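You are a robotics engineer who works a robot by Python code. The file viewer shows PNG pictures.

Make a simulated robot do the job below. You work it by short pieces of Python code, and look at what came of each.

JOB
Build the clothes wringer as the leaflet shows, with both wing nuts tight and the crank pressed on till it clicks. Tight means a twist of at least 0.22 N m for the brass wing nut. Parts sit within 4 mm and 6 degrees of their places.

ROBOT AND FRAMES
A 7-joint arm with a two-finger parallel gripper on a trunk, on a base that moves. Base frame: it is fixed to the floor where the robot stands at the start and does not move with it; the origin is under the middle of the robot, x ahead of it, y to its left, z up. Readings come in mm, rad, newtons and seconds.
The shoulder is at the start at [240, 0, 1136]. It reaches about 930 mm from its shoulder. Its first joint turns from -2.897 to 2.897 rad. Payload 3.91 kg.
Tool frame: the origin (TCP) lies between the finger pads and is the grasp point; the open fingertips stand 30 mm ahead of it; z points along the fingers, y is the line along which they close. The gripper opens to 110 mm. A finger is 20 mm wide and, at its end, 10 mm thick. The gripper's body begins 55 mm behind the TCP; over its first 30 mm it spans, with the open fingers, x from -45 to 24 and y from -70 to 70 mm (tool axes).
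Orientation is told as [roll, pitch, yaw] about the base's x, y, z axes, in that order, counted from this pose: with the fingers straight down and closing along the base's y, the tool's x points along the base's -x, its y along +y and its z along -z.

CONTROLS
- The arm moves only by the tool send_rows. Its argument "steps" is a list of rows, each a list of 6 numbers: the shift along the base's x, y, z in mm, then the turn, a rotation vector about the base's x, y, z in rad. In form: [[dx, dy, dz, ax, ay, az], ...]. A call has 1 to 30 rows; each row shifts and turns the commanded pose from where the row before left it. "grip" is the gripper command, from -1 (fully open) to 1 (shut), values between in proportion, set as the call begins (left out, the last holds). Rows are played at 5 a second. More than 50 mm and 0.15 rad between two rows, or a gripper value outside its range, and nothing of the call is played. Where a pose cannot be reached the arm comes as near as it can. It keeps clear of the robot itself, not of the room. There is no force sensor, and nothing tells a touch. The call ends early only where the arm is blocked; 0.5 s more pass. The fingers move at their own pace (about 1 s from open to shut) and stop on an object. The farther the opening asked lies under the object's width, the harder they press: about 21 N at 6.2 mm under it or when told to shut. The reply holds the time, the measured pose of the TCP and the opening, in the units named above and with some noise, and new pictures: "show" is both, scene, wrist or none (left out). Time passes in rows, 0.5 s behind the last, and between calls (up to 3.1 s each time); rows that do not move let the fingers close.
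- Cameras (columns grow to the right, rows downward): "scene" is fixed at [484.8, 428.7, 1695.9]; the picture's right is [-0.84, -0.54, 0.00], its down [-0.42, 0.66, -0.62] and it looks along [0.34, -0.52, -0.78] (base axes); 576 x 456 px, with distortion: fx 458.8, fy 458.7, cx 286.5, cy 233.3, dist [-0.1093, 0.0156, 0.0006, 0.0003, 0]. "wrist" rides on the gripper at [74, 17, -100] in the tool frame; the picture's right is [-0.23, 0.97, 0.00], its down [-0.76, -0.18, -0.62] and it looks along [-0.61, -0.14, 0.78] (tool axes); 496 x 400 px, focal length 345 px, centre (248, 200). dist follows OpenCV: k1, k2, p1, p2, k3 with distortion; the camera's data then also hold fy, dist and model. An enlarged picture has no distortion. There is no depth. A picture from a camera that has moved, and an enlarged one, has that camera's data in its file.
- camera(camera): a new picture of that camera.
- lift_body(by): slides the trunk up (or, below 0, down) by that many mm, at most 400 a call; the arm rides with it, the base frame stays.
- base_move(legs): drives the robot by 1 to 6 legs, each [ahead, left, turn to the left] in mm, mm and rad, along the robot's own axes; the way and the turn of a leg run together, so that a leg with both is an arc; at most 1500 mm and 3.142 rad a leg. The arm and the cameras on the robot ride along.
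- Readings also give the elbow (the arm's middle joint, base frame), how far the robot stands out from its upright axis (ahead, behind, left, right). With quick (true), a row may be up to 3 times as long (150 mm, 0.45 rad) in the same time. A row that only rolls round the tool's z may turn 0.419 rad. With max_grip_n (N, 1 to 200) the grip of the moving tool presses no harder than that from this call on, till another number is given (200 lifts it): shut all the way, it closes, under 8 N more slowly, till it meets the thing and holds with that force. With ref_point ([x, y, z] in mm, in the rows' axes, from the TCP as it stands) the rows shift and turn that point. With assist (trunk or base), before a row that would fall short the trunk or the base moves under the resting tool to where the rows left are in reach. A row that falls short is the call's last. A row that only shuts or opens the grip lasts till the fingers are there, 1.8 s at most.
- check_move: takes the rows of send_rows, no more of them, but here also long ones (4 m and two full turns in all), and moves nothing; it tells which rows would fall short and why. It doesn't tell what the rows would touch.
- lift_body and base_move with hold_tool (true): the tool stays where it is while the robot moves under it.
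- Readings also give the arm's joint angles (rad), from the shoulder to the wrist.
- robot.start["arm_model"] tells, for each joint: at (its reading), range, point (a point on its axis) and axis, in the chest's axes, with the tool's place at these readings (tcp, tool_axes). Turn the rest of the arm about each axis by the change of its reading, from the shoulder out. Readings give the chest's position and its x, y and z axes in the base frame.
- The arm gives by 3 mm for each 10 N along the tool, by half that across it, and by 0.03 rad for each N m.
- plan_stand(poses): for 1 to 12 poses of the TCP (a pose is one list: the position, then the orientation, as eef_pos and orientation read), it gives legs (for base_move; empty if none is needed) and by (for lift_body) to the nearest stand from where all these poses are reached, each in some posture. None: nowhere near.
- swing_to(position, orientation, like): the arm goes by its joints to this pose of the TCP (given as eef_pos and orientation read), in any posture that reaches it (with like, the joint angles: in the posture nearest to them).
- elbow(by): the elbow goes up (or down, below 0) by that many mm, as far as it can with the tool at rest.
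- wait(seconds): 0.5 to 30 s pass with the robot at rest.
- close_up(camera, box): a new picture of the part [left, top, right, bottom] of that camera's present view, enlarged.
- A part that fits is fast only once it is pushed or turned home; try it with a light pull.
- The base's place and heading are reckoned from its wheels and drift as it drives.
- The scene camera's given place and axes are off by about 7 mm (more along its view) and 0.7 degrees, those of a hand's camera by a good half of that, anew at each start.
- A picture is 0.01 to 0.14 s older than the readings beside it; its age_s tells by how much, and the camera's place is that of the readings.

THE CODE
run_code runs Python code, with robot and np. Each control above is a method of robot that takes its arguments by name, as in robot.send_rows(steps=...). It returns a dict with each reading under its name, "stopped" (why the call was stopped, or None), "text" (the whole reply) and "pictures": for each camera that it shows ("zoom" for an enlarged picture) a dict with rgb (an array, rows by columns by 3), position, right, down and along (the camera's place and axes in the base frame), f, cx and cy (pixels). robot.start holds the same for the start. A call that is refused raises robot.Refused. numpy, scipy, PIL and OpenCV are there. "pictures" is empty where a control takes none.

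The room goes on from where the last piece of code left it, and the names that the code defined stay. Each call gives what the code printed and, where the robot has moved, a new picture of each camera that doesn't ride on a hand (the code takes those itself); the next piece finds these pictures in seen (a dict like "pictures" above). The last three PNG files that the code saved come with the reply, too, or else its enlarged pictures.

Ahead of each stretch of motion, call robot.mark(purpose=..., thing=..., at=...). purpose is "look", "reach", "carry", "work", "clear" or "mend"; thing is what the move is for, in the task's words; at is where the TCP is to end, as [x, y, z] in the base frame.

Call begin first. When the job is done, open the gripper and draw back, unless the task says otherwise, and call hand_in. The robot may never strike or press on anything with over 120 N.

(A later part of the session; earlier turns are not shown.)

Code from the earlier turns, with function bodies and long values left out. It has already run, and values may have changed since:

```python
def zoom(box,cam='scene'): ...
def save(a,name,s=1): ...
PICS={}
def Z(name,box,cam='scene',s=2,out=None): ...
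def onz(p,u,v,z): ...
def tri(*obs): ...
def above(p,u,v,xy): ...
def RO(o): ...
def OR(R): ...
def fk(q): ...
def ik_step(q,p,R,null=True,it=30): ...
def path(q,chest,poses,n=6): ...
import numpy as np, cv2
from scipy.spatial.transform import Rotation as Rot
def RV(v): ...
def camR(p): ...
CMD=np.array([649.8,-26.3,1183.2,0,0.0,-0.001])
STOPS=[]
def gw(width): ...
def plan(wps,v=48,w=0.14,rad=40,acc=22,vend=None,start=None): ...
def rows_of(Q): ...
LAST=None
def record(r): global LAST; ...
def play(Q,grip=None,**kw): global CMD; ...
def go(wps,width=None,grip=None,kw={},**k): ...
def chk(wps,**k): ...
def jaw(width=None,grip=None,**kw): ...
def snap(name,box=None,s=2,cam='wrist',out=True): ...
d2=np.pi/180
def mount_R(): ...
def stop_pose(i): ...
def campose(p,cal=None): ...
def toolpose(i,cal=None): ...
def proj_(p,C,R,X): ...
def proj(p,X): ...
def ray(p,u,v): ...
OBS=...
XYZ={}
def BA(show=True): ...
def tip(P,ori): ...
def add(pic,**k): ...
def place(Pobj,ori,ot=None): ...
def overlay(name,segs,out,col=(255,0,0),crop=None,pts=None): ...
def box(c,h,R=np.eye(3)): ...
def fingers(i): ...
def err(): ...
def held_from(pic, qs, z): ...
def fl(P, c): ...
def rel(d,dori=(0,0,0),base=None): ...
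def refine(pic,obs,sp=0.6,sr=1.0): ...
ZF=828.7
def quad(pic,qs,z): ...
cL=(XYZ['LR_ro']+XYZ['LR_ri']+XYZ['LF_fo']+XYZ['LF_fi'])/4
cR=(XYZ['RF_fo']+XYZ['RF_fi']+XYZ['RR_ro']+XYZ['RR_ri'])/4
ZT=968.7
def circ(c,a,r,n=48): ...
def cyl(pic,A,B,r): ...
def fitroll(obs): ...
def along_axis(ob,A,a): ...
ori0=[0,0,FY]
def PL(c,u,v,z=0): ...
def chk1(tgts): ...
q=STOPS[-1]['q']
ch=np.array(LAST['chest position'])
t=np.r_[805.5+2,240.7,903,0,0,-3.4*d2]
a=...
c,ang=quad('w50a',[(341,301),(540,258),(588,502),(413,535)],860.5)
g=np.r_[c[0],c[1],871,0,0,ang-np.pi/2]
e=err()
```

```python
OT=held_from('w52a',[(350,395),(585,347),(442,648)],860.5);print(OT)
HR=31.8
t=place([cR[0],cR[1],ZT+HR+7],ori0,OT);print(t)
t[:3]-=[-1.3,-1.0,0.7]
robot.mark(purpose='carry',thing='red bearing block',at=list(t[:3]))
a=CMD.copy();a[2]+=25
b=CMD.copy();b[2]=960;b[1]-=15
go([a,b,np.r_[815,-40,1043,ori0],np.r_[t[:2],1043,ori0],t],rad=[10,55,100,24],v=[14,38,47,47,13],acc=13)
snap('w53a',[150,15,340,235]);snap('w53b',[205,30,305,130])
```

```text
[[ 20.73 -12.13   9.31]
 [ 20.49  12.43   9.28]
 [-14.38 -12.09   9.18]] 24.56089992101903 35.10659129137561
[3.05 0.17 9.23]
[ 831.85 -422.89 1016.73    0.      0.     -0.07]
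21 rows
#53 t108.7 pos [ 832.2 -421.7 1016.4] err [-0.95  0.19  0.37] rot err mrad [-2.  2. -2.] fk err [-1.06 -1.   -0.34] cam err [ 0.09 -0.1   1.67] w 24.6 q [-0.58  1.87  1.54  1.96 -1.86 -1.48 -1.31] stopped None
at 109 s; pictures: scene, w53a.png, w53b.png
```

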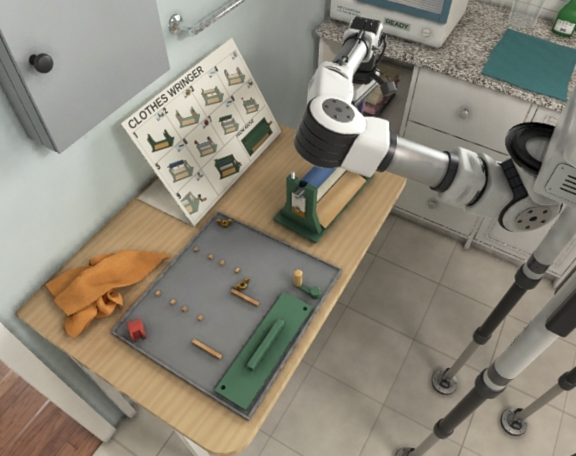

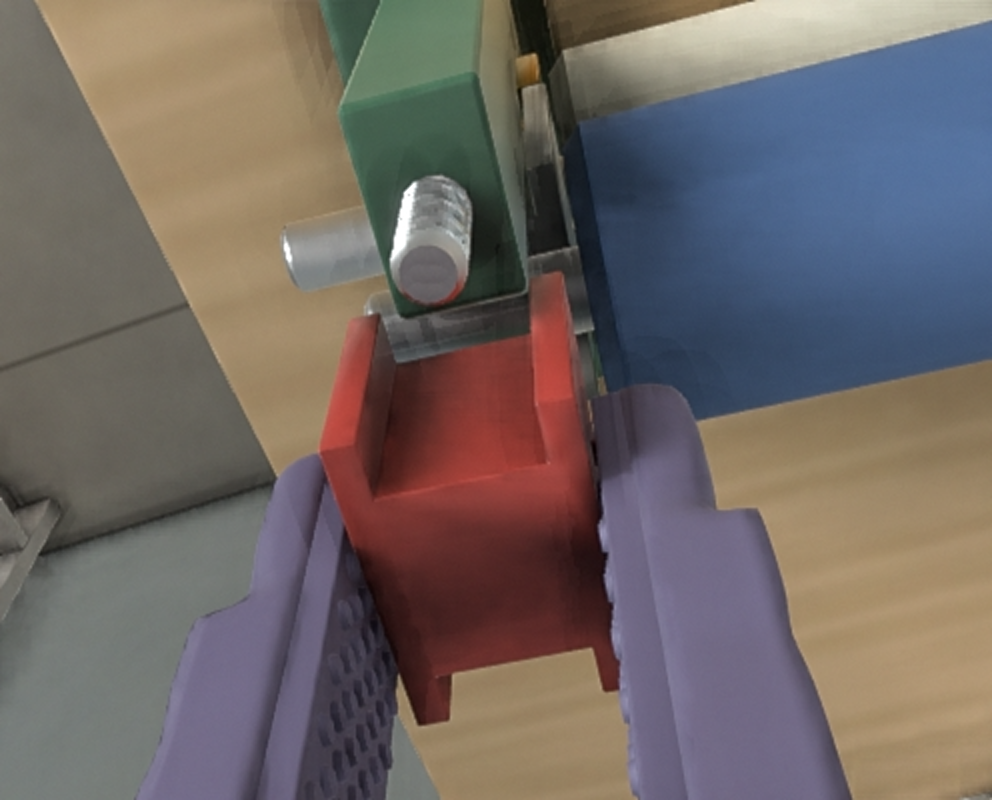

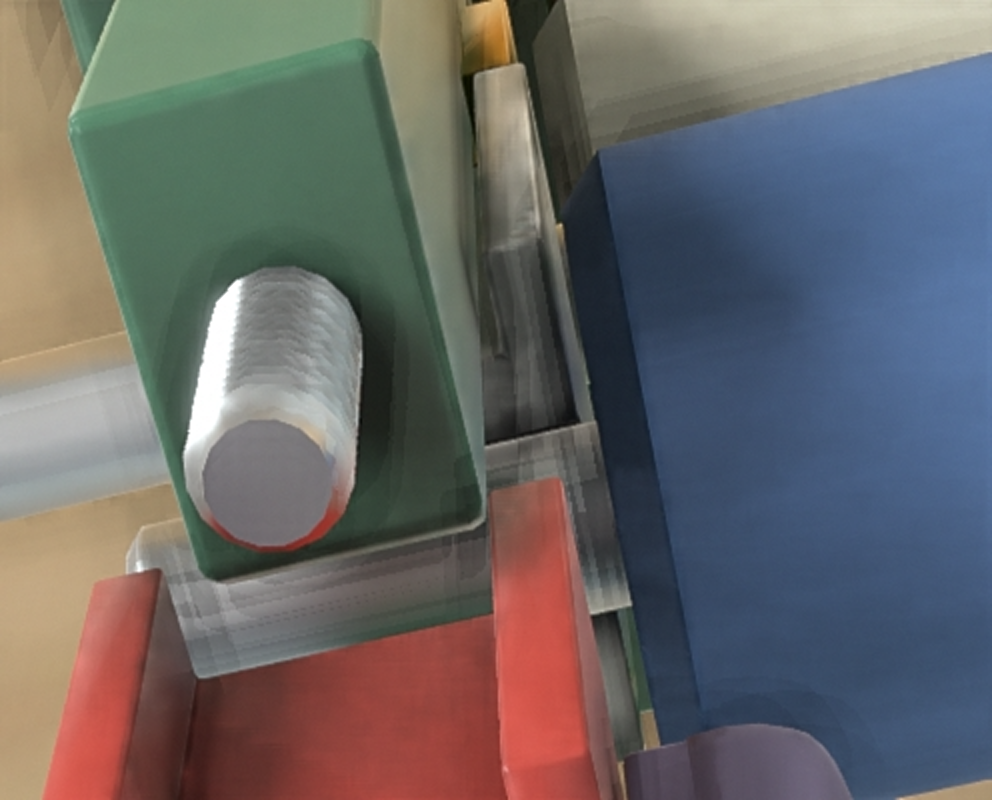

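```python
refine('w53b',[('studR',(267,484)),('RF_ro',(206,585)),('RF_fo',(67,121)),('RF_fi',(372,37))])
P,R=toolpose(53);top=P+R@OT;bot=top+R@[0,0,HR];print(fl(top,cR),fl(bot,cR),OR(R).round(4).tolist())
print(fl([onz('w53b',*q,bot[2]) for q in [(198,680),(492,614),(161,568),(491,491),(94,582),(562,477)]],cR))
print(fl([onz('w53b',*q,ZT) for q in [(206,585),(487,526)]],cR))
```

```text
refine [-0.19 -0.51 -0.54  0.19 -0.34 -0.35] res [-2.67 -2.41  0.18  0.75  0.65 -2.6   1.72  4.22]
[ 0.26  0.27 37.96] [0.16 0.23 6.16] [-0.0013, 0.003, -0.0672]
[[-10.68  -8.5    6.16]
 [-10.69   7.52   6.16]
 [-17.06  -8.63   6.16]
 [-17.12   8.89   6.16]
 [-17.13 -12.24   6.16]
 [-17.    12.56   6.16]]
[[-13.25  -7.72  -0.07]
 [-12.98   7.86  -0.07]]
at 109 s; pictures: none, as the robot has not moved
```

```python
t1=rel([-0.6,0,-3.5]);t2=rel([-0.6,0,-9]);t3=rel([-0.5,0,-24.8])
robot.mark(purpose='carry',thing='red bearing block',at=list(t3[:3]))
go([t1,t2,t3],v=[4,5,8],acc=5,rad=1)
snap('w54a',[150,15,340,235])
```

```text
5 rows
#54 t110.1 pos [ 830.  -421.   991.8] err [-2.65  0.86  0.57] rot err mrad [-2.  2. -2.] fk err [-2.44 -1.13  0.34] cam err [-0.91  1.77  2.67] w 24.6 q [-0.57  1.84  1.58  1.98 -1.81 -1.46 -1.33] stopped None
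at 110 s; pictures: scene, w54a.png
```

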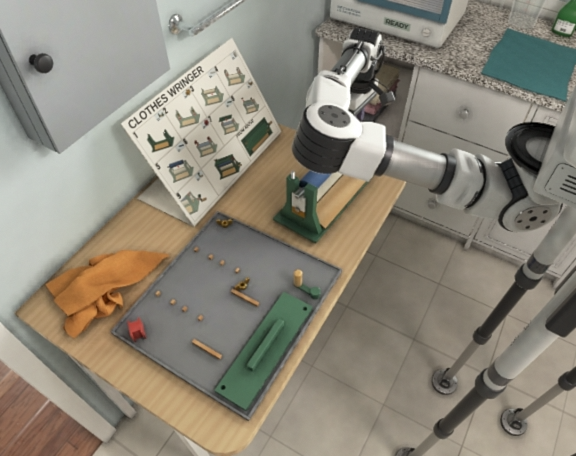

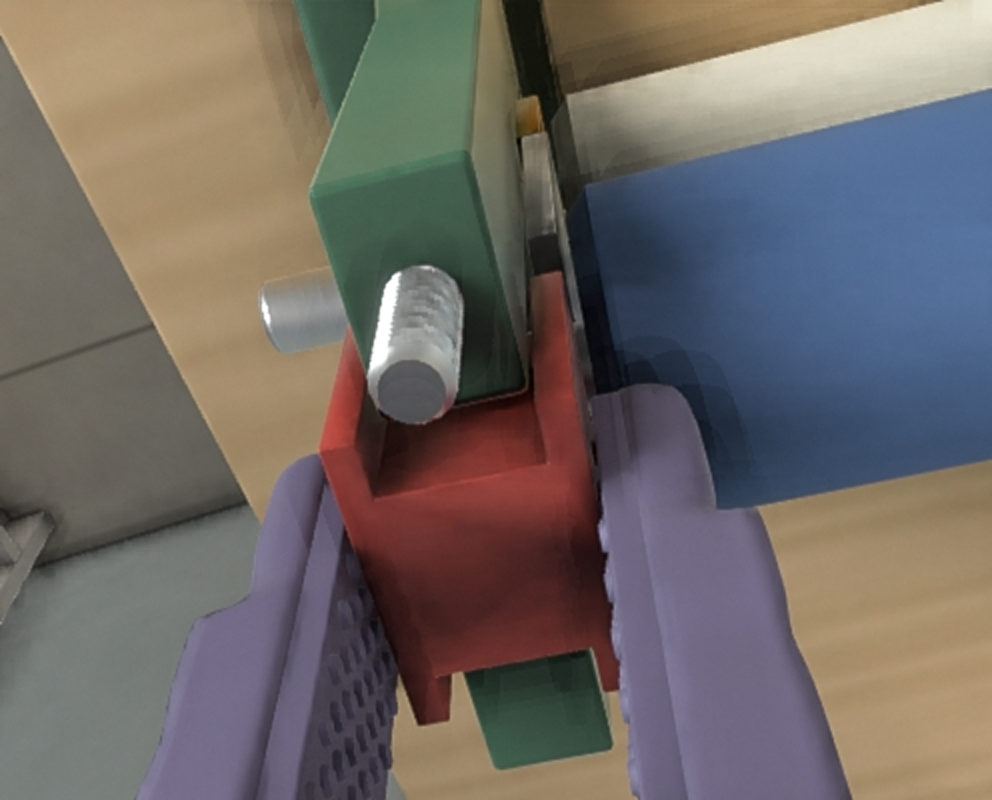

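```python
robot.mark(purpose='clear',thing='red bearing block',at=list(CMD[:3]))
jaw(40)
snap('w55a',[150,15,340,235])
oriR2=[0.15,0,-35.5*d2]
zax=RO(oriR2)[:,2]
t=tip(np.array([973.8+1.5,244.5,850])-zax*26,oriR2);print(t)
a=rel([0,0,30]);b=rel([5,50,48]);
wps=[a,b,np.r_[885,40,1030,0.08,0,-0.4],np.r_[t[:3]-zax*45,oriR2],t]
chk(wps,rad=[10,20,90,35],v=[35,48,48,48,25])
robot.mark(purpose='reach',thing='red bearing block',at=list(t[:3]))
go(wps,rad=[10,20,90,35],v=[35,48,48,48,25])
snap('w56a',[120,20,380,250]);snap('s56',[262,115,382,245],cam='scene')
```

```text
#55 t110.8 pos [ 830.  -421.   991.7] err [-2.65  0.86  0.47] rot err mrad [-2.  2. -2.] fk err [-2.44 -1.13  0.34] cam err [-0.91  1.77  2.67] w 39.5 q [-0.57  1.84  1.58  1.98 -1.81 -1.46 -1.33] stopped None
[970.44 237.69 905.37   0.15   0.    -0.62]
19 every row is in reach
19 rows
#56 t115.2 pos [968.  237.2 903.4] err [-2.44 -0.49 -1.97] rot err mrad [ 1. -1.  4.] fk err [-3.05 -1.08 -1.02] cam err [-2.48 -0.98 -0.09] w 39.5 q [-1.11  1.55  1.62  0.81 -1.5  -1.4   0.9 ] stopped None
at 115 s; pictures: scene, w55a.png, w56a.png, s56.png
```

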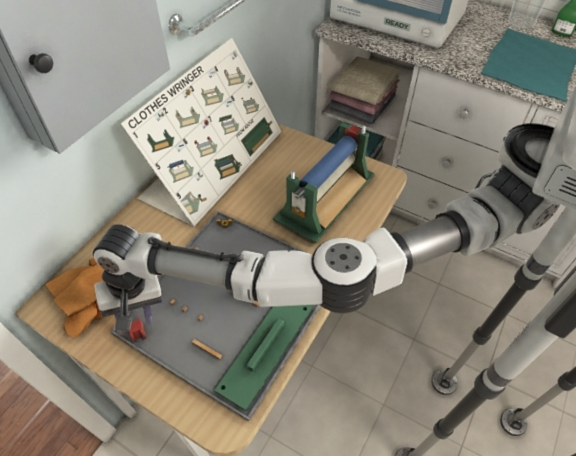

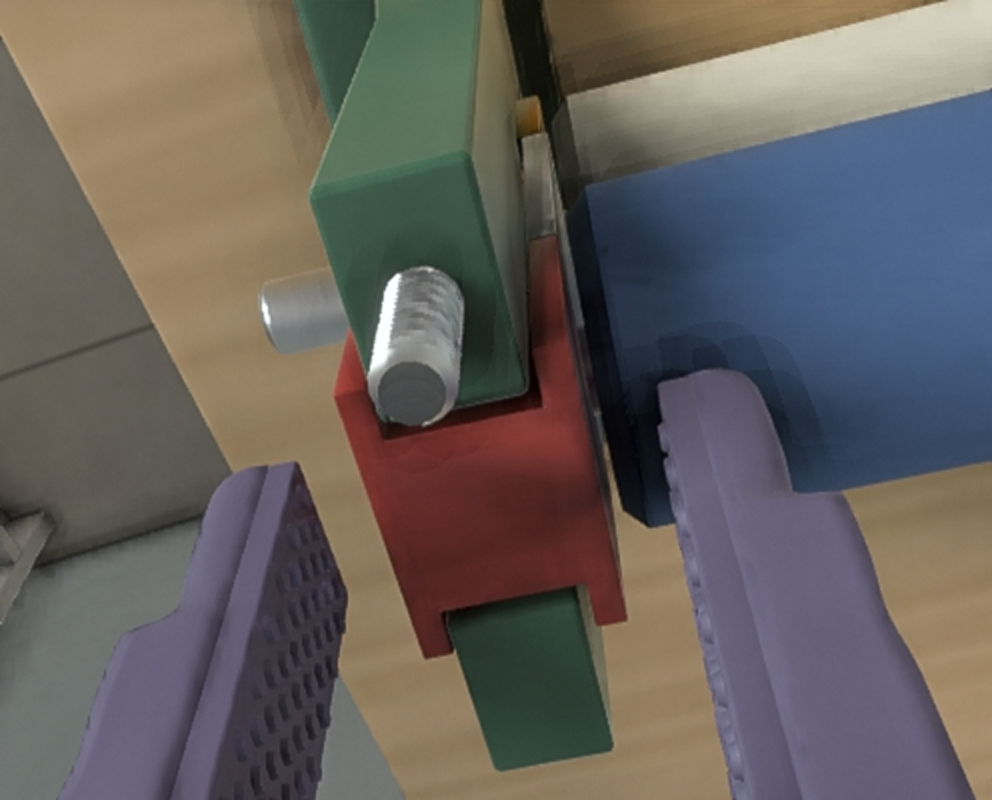

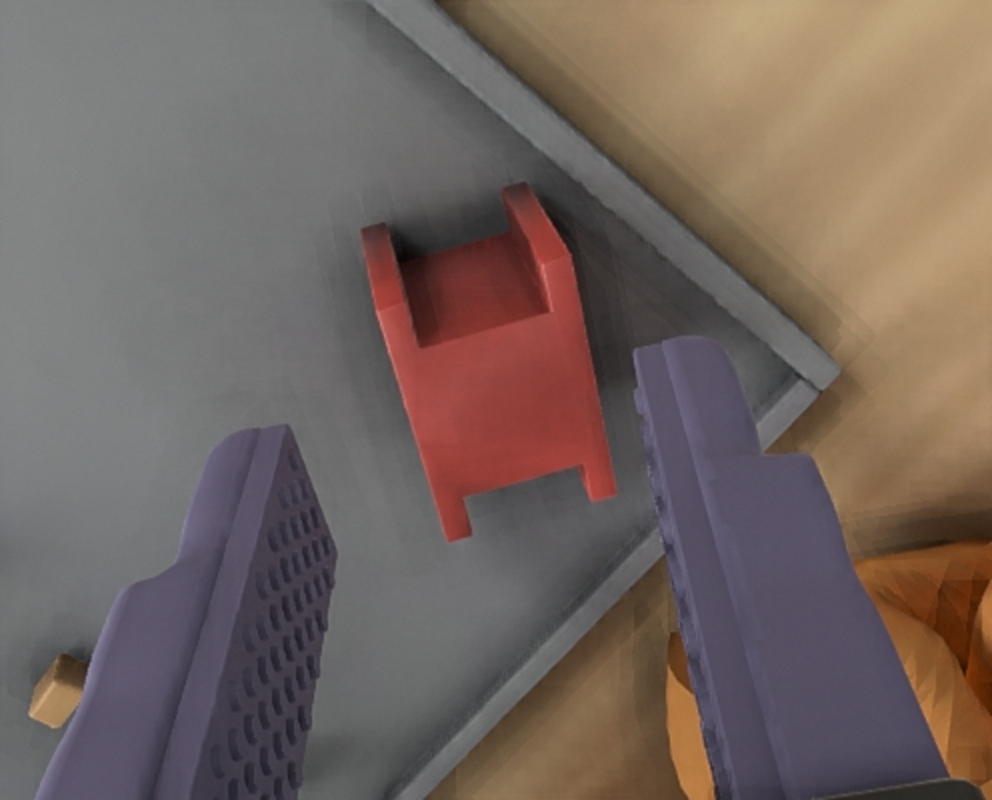

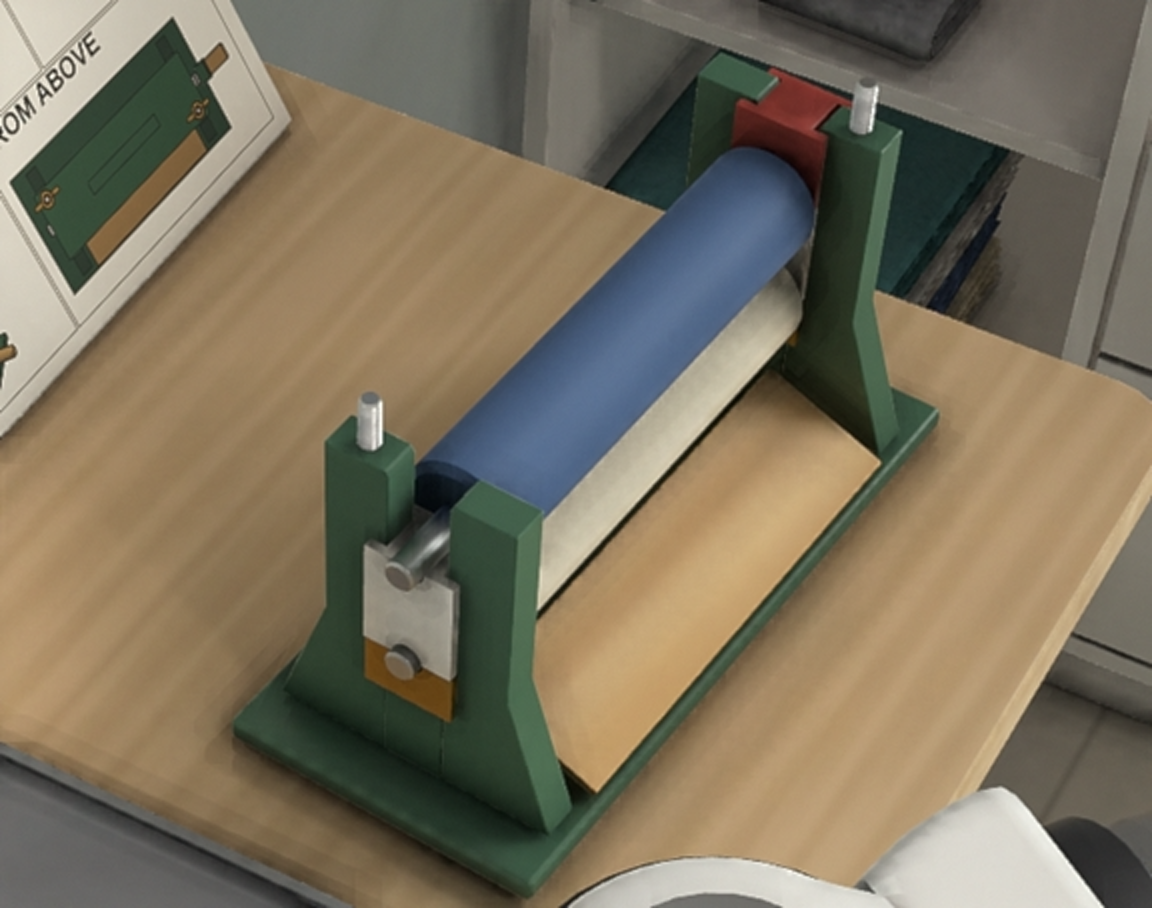

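```python
c,ang=quad('w56a',[(376,311),(571,256),(617,495),(448,543)],860.5)
o=[0.10,0,ang-np.pi/2];zax=RO(o)[:,2]
g=tip(np.array([c[0],c[1],ZF+1.25])-zax*11,o);e=err();print(g,e);g[:3]-=e*[1,1,0.6]
chk([g],v=12,acc=6)
robot.mark(purpose='reach',thing='red bearing block',at=list(g[:3]))
go([g],v=12,acc=6)
jaw(grip=1)
snap('w58a',[140,20,340,260])
```

```text
centre [974.98 243.99 860.5 ] thick 24.7 long 35.2 axis 54.7 (skew 0.1)
[972.62 240.65 870.75   0.1    0.    -0.62] [-2.58 -0.67 -1.29]
5 every row is in reach
5 rows
#57 t116.7 pos [973.6 240.3 871.5] err [-1.6  -1.02 -0.02] rot err mrad [-3. -1. -2.] fk err [-2.71 -0.65 -0.34] cam err [-1.22  1.04  0.69] w 39.5 q [-1.01  1.5   1.61  0.61 -1.51 -1.41  1.01] stopped None
#58 t117.4 pos [973.6 240.4 871.5] err [-1.6  -0.92 -0.02] rot err mrad [-3. -1. -2.] fk err [-2.39 -1.15 -0.33] cam err [-1.32  1.14  0.69] w 24.7 q [-1.01  1.5   1.61  0.61 -1.51 -1.41  1.01] stopped None
at 117 s; pictures: scene, w58a.png
```

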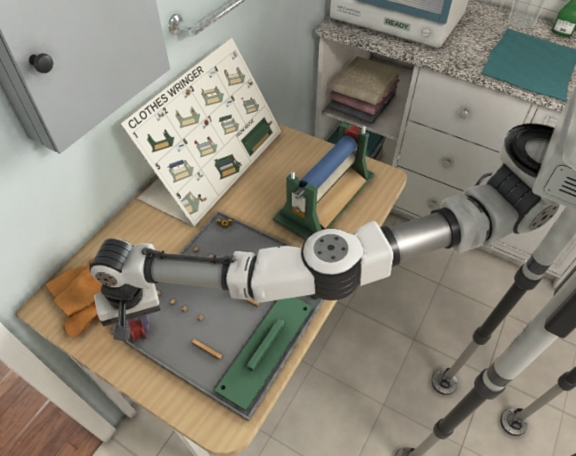

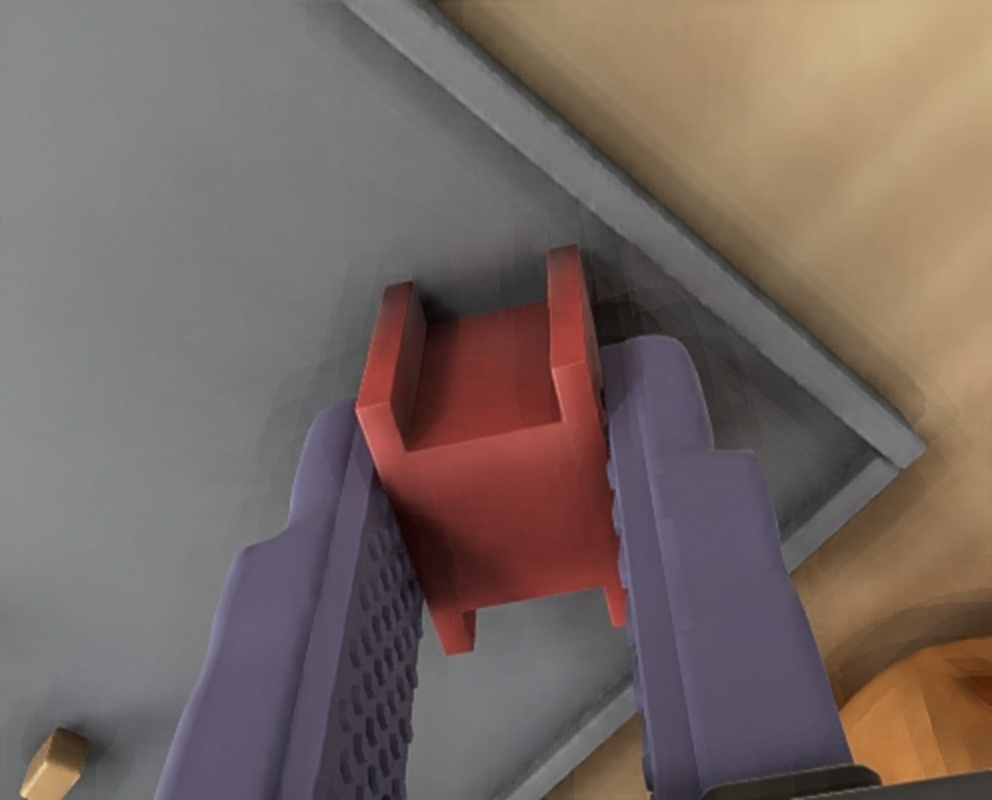

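```python
def ontool(pic,u,v,zt):
    P,R=toolpose(PICS[pic]['stop']);C,d=ray(pic,u,v);C=R.T@(C-P);d=R.T@d;return C+d*(zt-C[2])/d[2]
pt=np.array([ontool('w58a',*q,9.95) for q in [(356,408),(587,361),(447,657)]]);print(pt,[ontool('w58a',*q,9.95+HR) for q in [(386,287),(578,243)]],[ontool('w52a',*q,9.23+HR) for q in [(379,275),(573,232)]])
OT=(pt[1]+pt[2])/2-[0.3,0,0];print(OT)
t=place([cL[0],cL[1],ZT+HR+7],ori0,OT);print(t)
t[:3]-=[-1.3,-0.5,0.5]
robot.mark(purpose='carry',thing='red bearing block',at=list(t[:3]))
a=CMD.copy();a[:3]+=[-1,-2,25]
b=CMD.copy();b[:3]+=[-12,-20,75]
go([a,b,np.r_[880,20,1035,0.02,0,-0.2],np.r_[t[:2],1042,ori0],t],rad=[10,35,90,22],v=[14,35,47,47,13],acc=13)
snap('w59a',[150,15,340,235]);snap('w59b',[205,30,305,130])
```

```text
[[ 18.83 -12.18   9.95]
 [ 18.6   12.29   9.95]
 [-16.55 -12.09   9.95]] [array([ 18.45, -11.98,  41.75]), array([18.51, 12.72, 41.75])] [array([ 20.43, -12.21,  41.03]), array([20.28, 12.42, 41.03])]
[0.73 0.1  9.95]
[ 844.56 -192.91 1017.45    0.      0.     -0.07]
16 rows
#59 t121.1 pos [ 843.5 -192.3 1017.2] err [-2.36  0.11  0.25] rot err mrad [ 1.  4. -3.] fk err [-1.53 -1.08 -0.49] cam err [-1.83  0.52  1.65] w 24.8 q [-1.15  1.8   1.46  2.06 -1.82 -1.56 -0.85] stopped None
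at 121 s; pictures: scene, w59a.png, w59b.png
```

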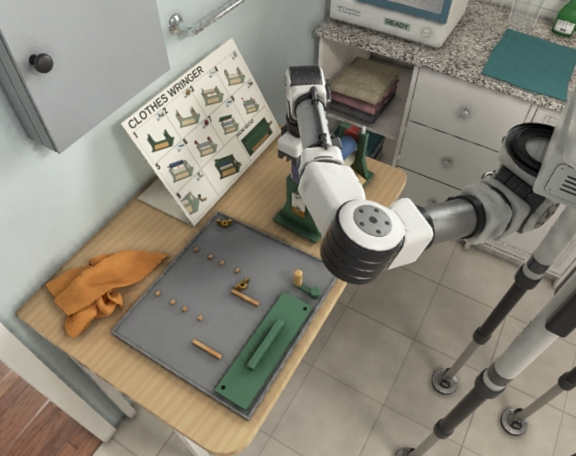

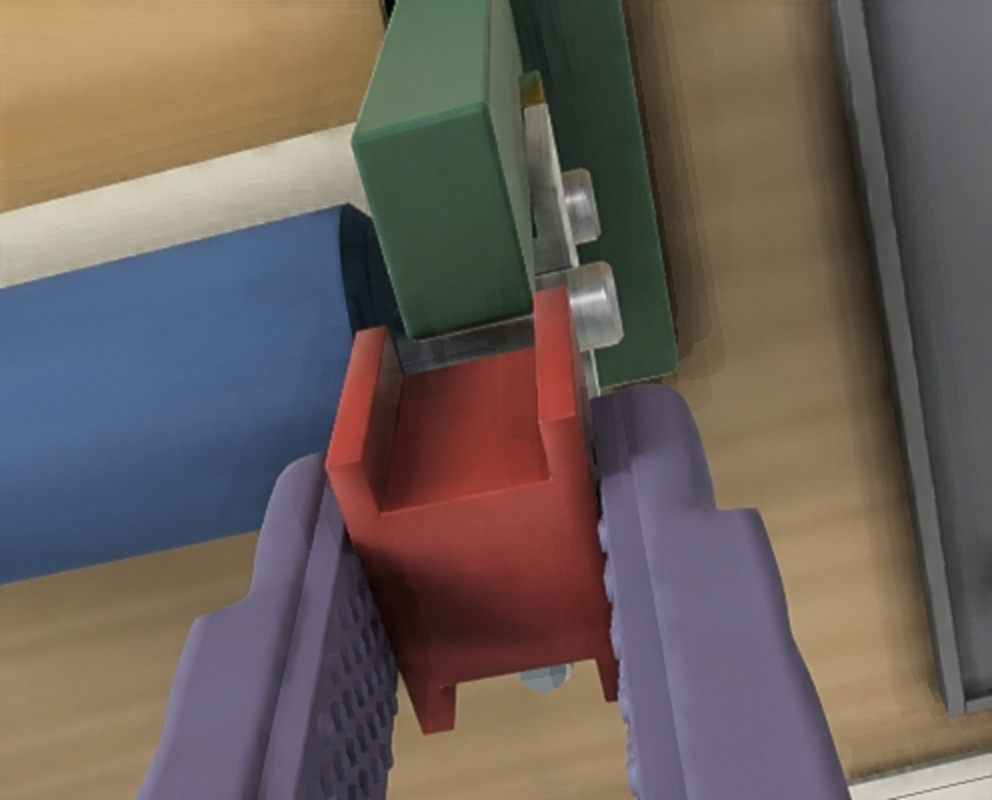

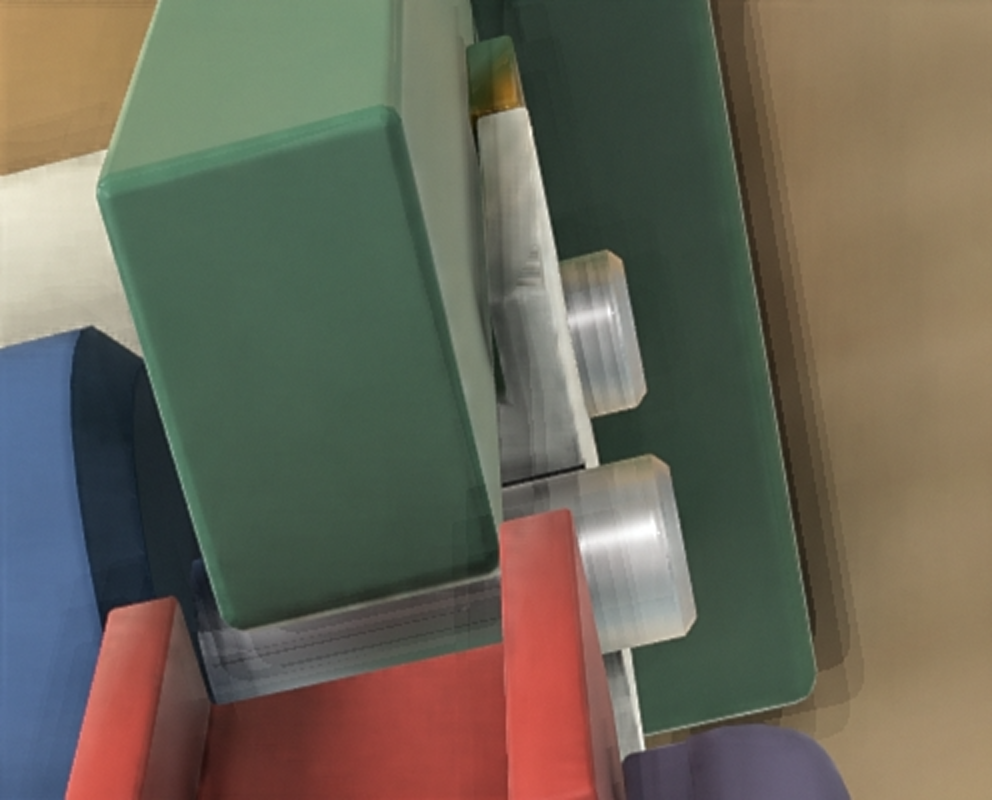

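```python
refine('w59b',[('LF_fi',(95,187)),('LF_fo',(395,103)),(PL(cL,-13.1,-7.75),(229,632)),(PL(cL,-13.1,7.75),(502,572))])
P,R=toolpose(59);top=P+R@OT;bot=top+R@[0,0,HR];print(fl(top,cL),fl(bot,cL),OR(R).round(4).tolist())
q=fl([onz('w59b',*q,bot[2]) for q in [(214,705),(503,643),(175,596),(500,524),(108,611),(570,509)]],cL);print(q)
dx=-(q[:2,0].mean()+11.45);dy=-q[2:,1].mean();print(dx,dy)
```

```text
refine [ 0.07 -0.56 -0.09  0.01 -0.04 -0.27] res [ 0.2  -5.66 -0.74  5.22  0.31  1.37 -0.02 -0.88]
[-0.76 -0.2  38.7 ] [-0.85 -0.15  6.9 ] [0.0016, 0.0031, -0.0688]
[[-12.17  -8.48   6.9 ]
 [-12.     7.4    6.9 ]
 [-18.52  -8.76   6.9 ]
 [-18.37   8.65   6.9 ]
 [-18.55 -12.42   6.9 ]
 [-18.31  12.32   6.9 ]]
0.6343020249985933 0.055121180983277895
at 121 s; pictures: none, as the robot has not moved
```

```python
t1=rel([0.8,0,-3.5]);t2=rel([0.9,0,-9]);t3=rel([1.0,0,-25.5])
robot.mark(purpose='carry',thing='red bearing block',at=list(t3[:3]))
go([t1,t2,t3],v=[4,5,8],acc=5,rad=1)
P,R=toolpose(len(STOPS)-1);print(P)
assert P[2]<993.5
p=snap('w60a',[150,15,340,235])
robot.mark(purpose='clear',thing='red bearing block',at=list(CMD[:3]))
jaw(34)
snap('w61a',[150,15,340,235]);snap('sP',[210,285,320,420],cam='scene')
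```

```text
5 rows
#60 t122.4 pos [ 844.8 -194.   991.7] err [-2.06 -1.53  0.25] rot err mrad [ 1.  4. -3.] fk err [-3.81 -0.37 -1.48] cam err [-2.13 -0.72  2.05] w 24.8 q [-1.15  1.77  1.52  2.07 -1.78 -1.52 -0.86] stopped None
[ 844.21 -193.52  991.63]
#61 t123.3 pos [ 844.9 -194.   991.7] err [-1.96 -1.53  0.25] rot err mrad [ 1.  4. -3.] fk err [-3.37 -0.65 -0.87] cam err [-2.03 -0.62  2.05] w 33.6 q [-1.15  1.77  1.51  2.07 -1.78 -1.52 -0.86] stopped None
at 123 s; pictures: scene, w60a.png, w61a.png, sP.png
```

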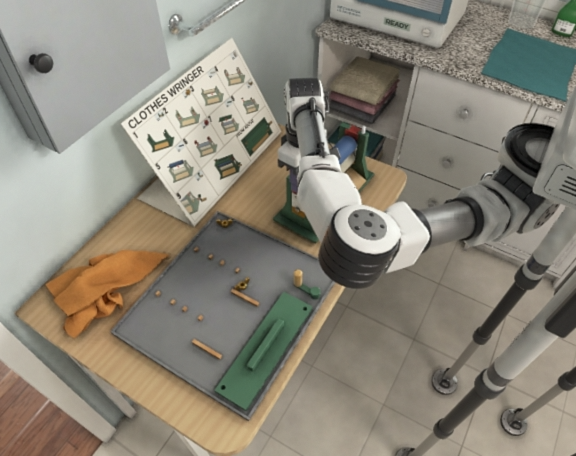

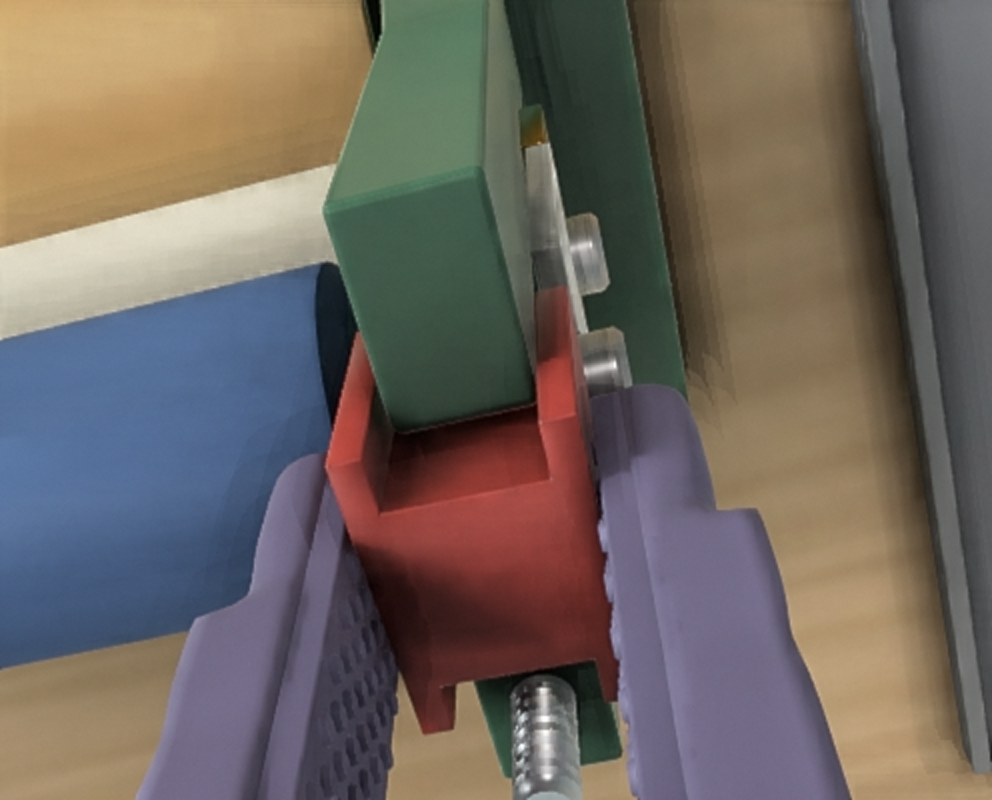

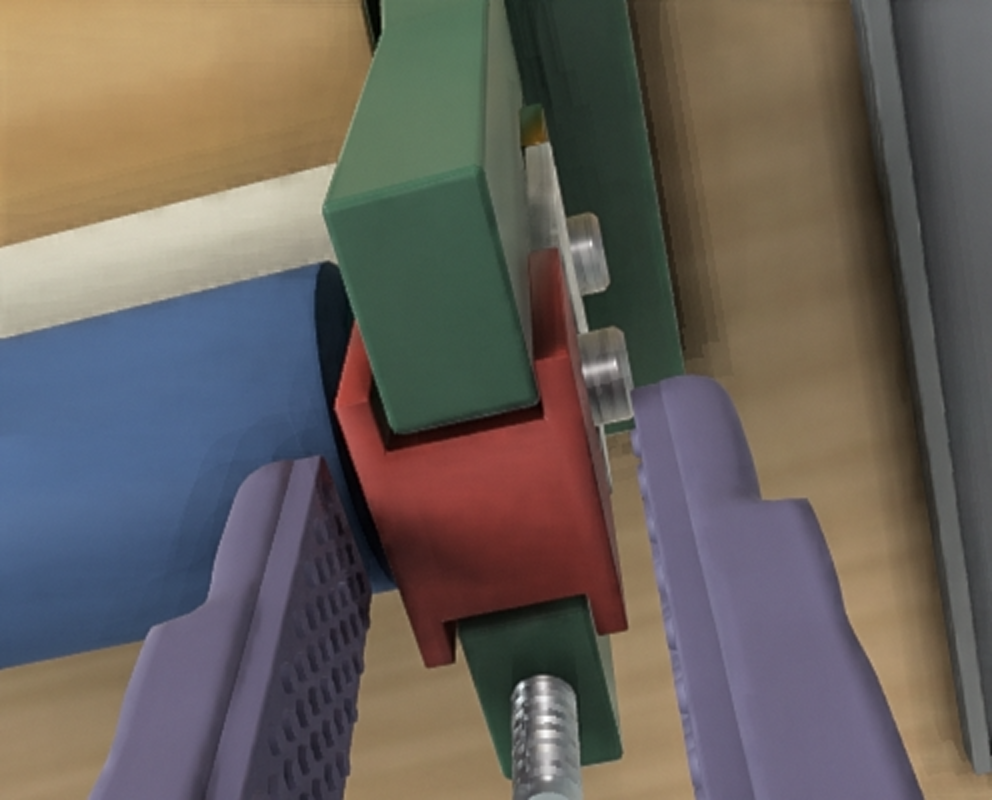

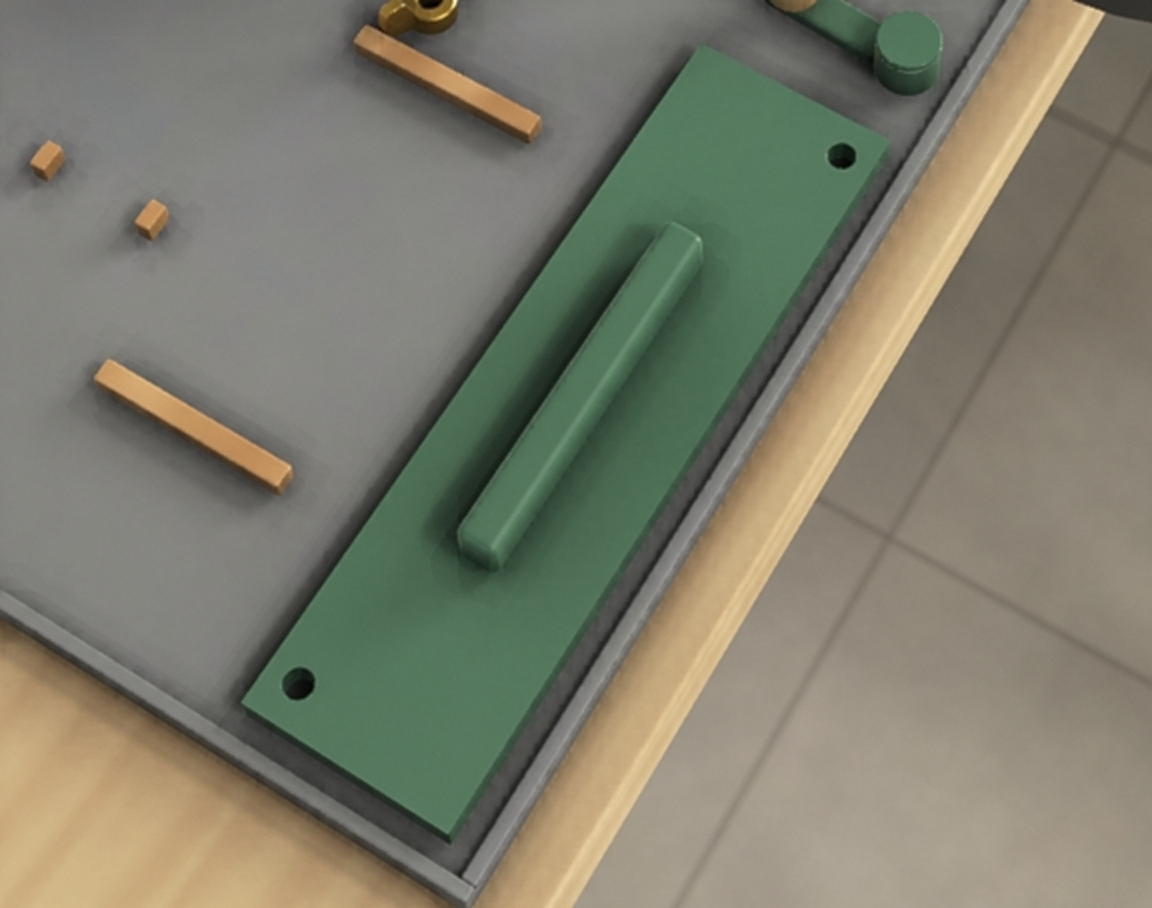

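```python
for k in 'abcd': OBS.pop('b2_'+k,None)
add('sP',hole1=(841,156),hole2=(298,684),pc1=(702,46),pc2=(888,141),pc3=(243,702),pc4=(449,836))
add('w52a',pc3=(537,36));add('w0',pc3=(886,297),pc4=(859,135))
add('w29a',pc1=(239,243));add('w31a',pc1=(229,311));add('w22a',pc1=(60,541))
BA(False)
for n in ['hole1','hole2','pc1','pc2','pc3','pc4','studL','studR','LR_ro','RF_fo','hub','handle']: print(n,XYZ[n])
ZP=838.2
h=np.array([onz('sP',*q,ZP) for q in [(841,156),(298,684),(702,46),(888,141),(243,702),(449,836)]]);print(h)
cP=h[2:].mean(0);d=h[4]+h[5]-h[2]-h[3];yP=np.arctan2(-d[0],d[1]);print(cP,yP/d2,(h-cP)@Rot.from_euler('z',yP).as_matrix())
print(tri(('sP',686,232),('w0',366,352)),tri(('sP',479,536),('w0',686,292)))
```

```text
big w0 hub [-0.73  4.05]
  big w0 pc1 [-0.7  -3.45]
  big w1b LR_fo [-1.81 -5.64]
  big w1b LR_fi [-3.49 -4.11]
  big s_fr2 boardR [-4.25 -0.9 ]
  finger w2c [ 0.8  -0.17]
  finger w2c [0.23 0.39]
  finger w1 [ 0.85 -0.7 ]
  finger w1 [ 1.68 -0.62]
cost 65.27487540754947 331
scene [ 0.26  4.84  4.83 -4.04  1.49  8.42] +- [1.84 2.02 2.54 2.34 2.01 1.03]
wrist [-1.75  0.5   3.18  4.99  5.1   1.97] +- [0.39 0.25 1.31 1.34 1.03 1.29] f [10.22  0.74 29.08]
hole1 [709.17  11.48 838.02]
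hole2 [754.01 242.48 836.94]
pc1 [769.87   0.01 837.7 ]
pc2 [698.33  -1.28 837.73]
pc3 [763.94 255.73 838.15]
pc4 [692.47 253.94 836.46]
studL [ 868.77 -194.24  989.38]
studR [ 803.83 -421.09  988.79]
LR_ro [ 881.65 -187.37  968.97]
RF_fo [ 790.73 -427.8   968.48]
hub [710.39 -33.26 846.45]
handle [756.01 -35.68 879.82]
[[709.05  11.95 838.2 ]
 [753.67 242.84 838.2 ]
 [769.3    1.14 838.2 ]
 [698.93  -0.89 838.2 ]
 [763.91 255.43 838.2 ]
 [691.96 254.44 838.2 ]]
[731.02 127.53 838.2 ] 1.3904022628697477 [[ -24.77 -115.01    0.  ]
 [  25.44  114.73    0.  ]
 [  35.2  -127.28    0.  ]
 [ -35.2  -127.6     0.  ]
 [  35.98  127.06    0.  ]
 [ -35.98  127.82    0.  ]]
(array([731.44,  69.39, 856.94]), array([0.28, 0.28])) (array([728.34, 185.82, 859.8 ]), array([0.68, 0.68]))
at 123 s; pictures: none, as the robot has not moved
```

```python
cP=np.array([731.2,127.2,838]);yP=1.35*d2
t=np.r_[cP[0]+2,cP[1],901,0,0,yP-np.pi/2]
robot.mark(purpose='reach',thing='top plate',at=list(t[:3]))
a=rel([0,0,28]);b=rel([-15,50,42]);b[5]-=0.15
go([a,b,np.r_[t[:2],960,t[3:]],t],rad=[10,25,45],v=[35,48,48,30],width=28)
snap('w62');snap('s62',[262,115,382,245],cam='scene')
```

```text
15 rows
#62 t126.8 pos [731.3 126.7 902.2] err [-1.9 -0.5  1.2] rot err mrad [-2. -2.  0.] fk err [-1.3  -1.1   0.53] cam err [-2.35 -0.88  1.8 ] w 27.9 q [-1.82  1.49  1.59  1.91 -1.49 -1.57  1.46] stopped None
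at 127 s; pictures: scene, w62.png, s62.png
```

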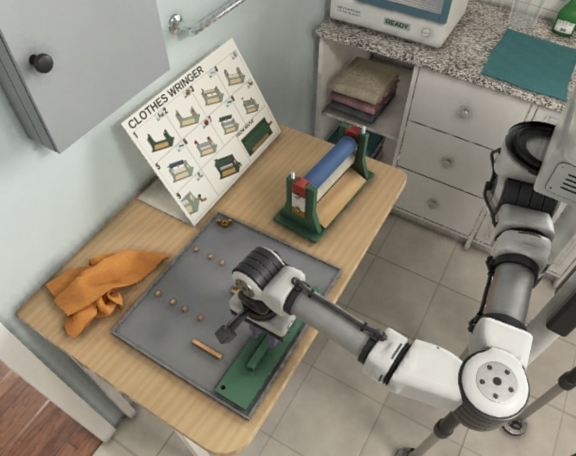

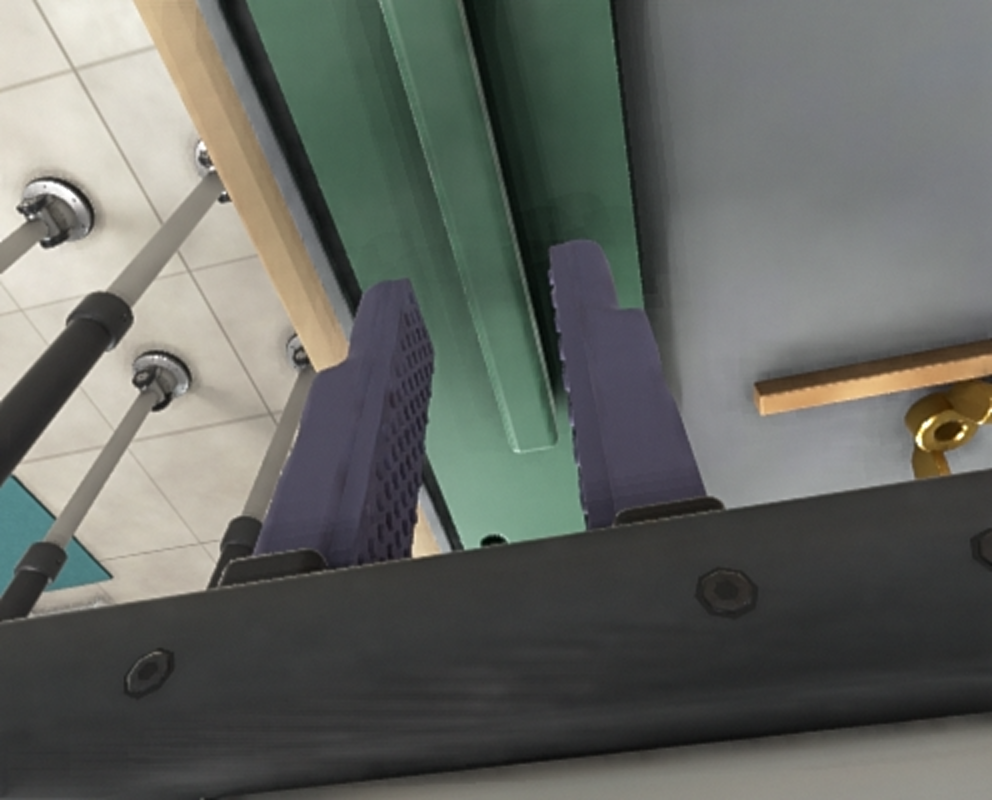

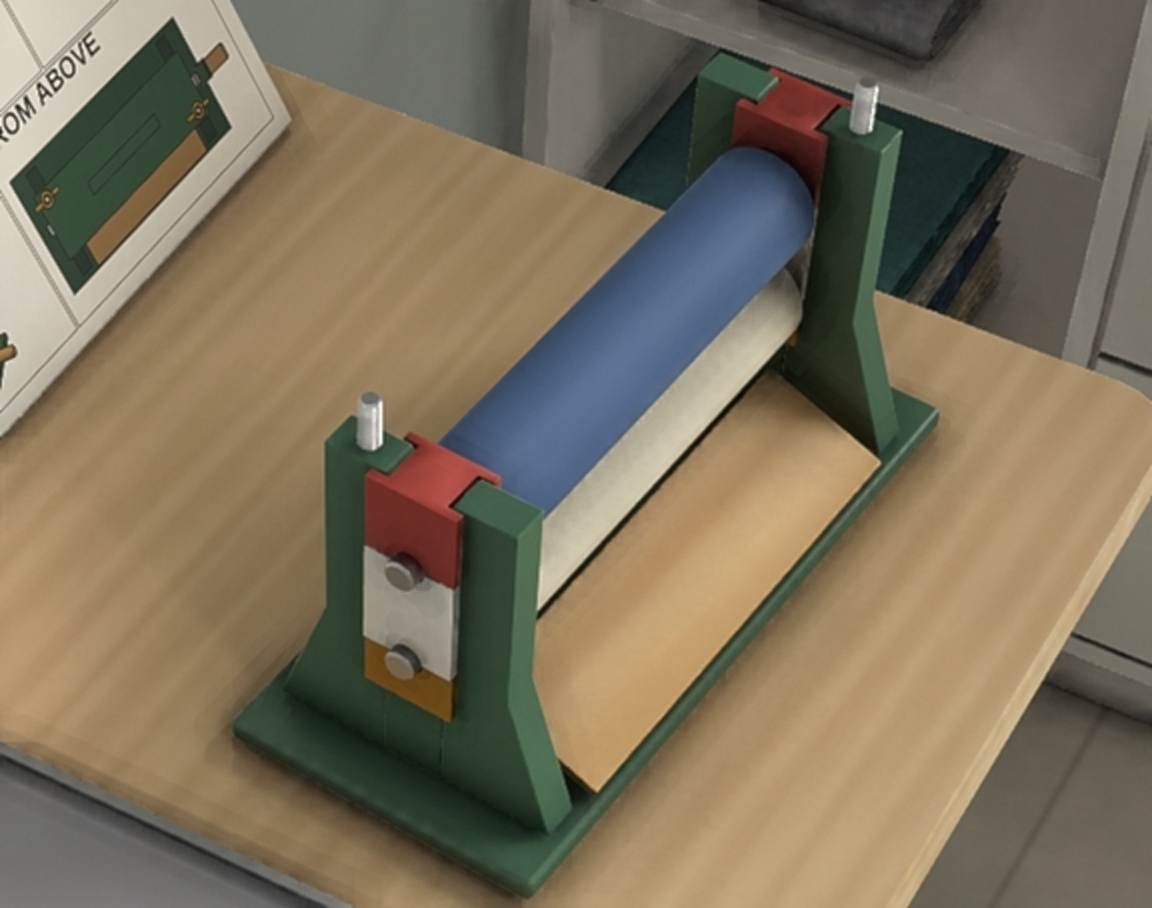

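```python
print([onz('w62',*q,838) for q in [(610,2),(641,300),(492,541)]],[onz('w62',*q,857) for q in [(378,2),(463,2),(513,453),(556,445)]])
g=np.r_[cP[0],cP[1],869.6,0,0,yP-np.pi/2];e=err();print(e);g[:3]-=e*[1,1,0.6]
robot.mark(purpose='reach',thing='top plate',at=list(g[:3]))
go([g],v=13,acc=7)
jaw(grip=1)
snap('w64',out=False);snap('s64',[210,285,320,420],cam='scene')
t=CMD.copy();t[2]+=25
robot.mark(purpose='carry',thing='top plate',at=list(t[:3]))
go([t],v=10,acc=6)
snap('w65');snap('s65',[205,280,315,415],cam='scene')
```

```text
[array([766.01, 170.9 , 838.  ]), array([767.  ,  99.41, 838.  ]), array([707.78,  11.68, 838.  ])] [array([722.86, 182.76, 857.  ]), array([737.83, 179.65, 857.  ]), array([725.9,  69.3, 857. ]), array([738.12,  69.78, 857.  ])]
[-1.84 -0.8   1.22]
4 rows
#63 t127.9 pos [733.2 126.3 869.7] err [ 0.16 -1.7   0.83] rot err mrad [-2. -2.  0.] fk err [-0.62 -1.28 -0.19] cam err [-0.29 -0.78  0.23] w 27.9 q [-1.82  1.45  1.64  1.89 -1.43 -1.54  1.46] stopped None
#64 t128.7 pos [732.7 126.2 869.8] err [-0.34 -1.8   0.93] rot err mrad [-2. -0.  0.] fk err [-0.83 -0.83  0.43] cam err [-0.59 -0.78  0.33] w 14.1 q [-1.82  1.45  1.64  1.89 -1.43 -1.54  1.46] stopped None
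4 rows
#65 t130.0 pos [731.5 128.7 895.5] err [-1.54  0.7   1.63] rot err mrad [-2. -0.  0.] fk err [-1.11 -0.56  0.16] cam err [-1.39  0.32  1.43] w 14.1 q [-1.82  1.47  1.6   1.9  -1.47 -1.58  1.46] stopped None
at 130 s; pictures: scene, s64.png, w65.png, s65.png
```

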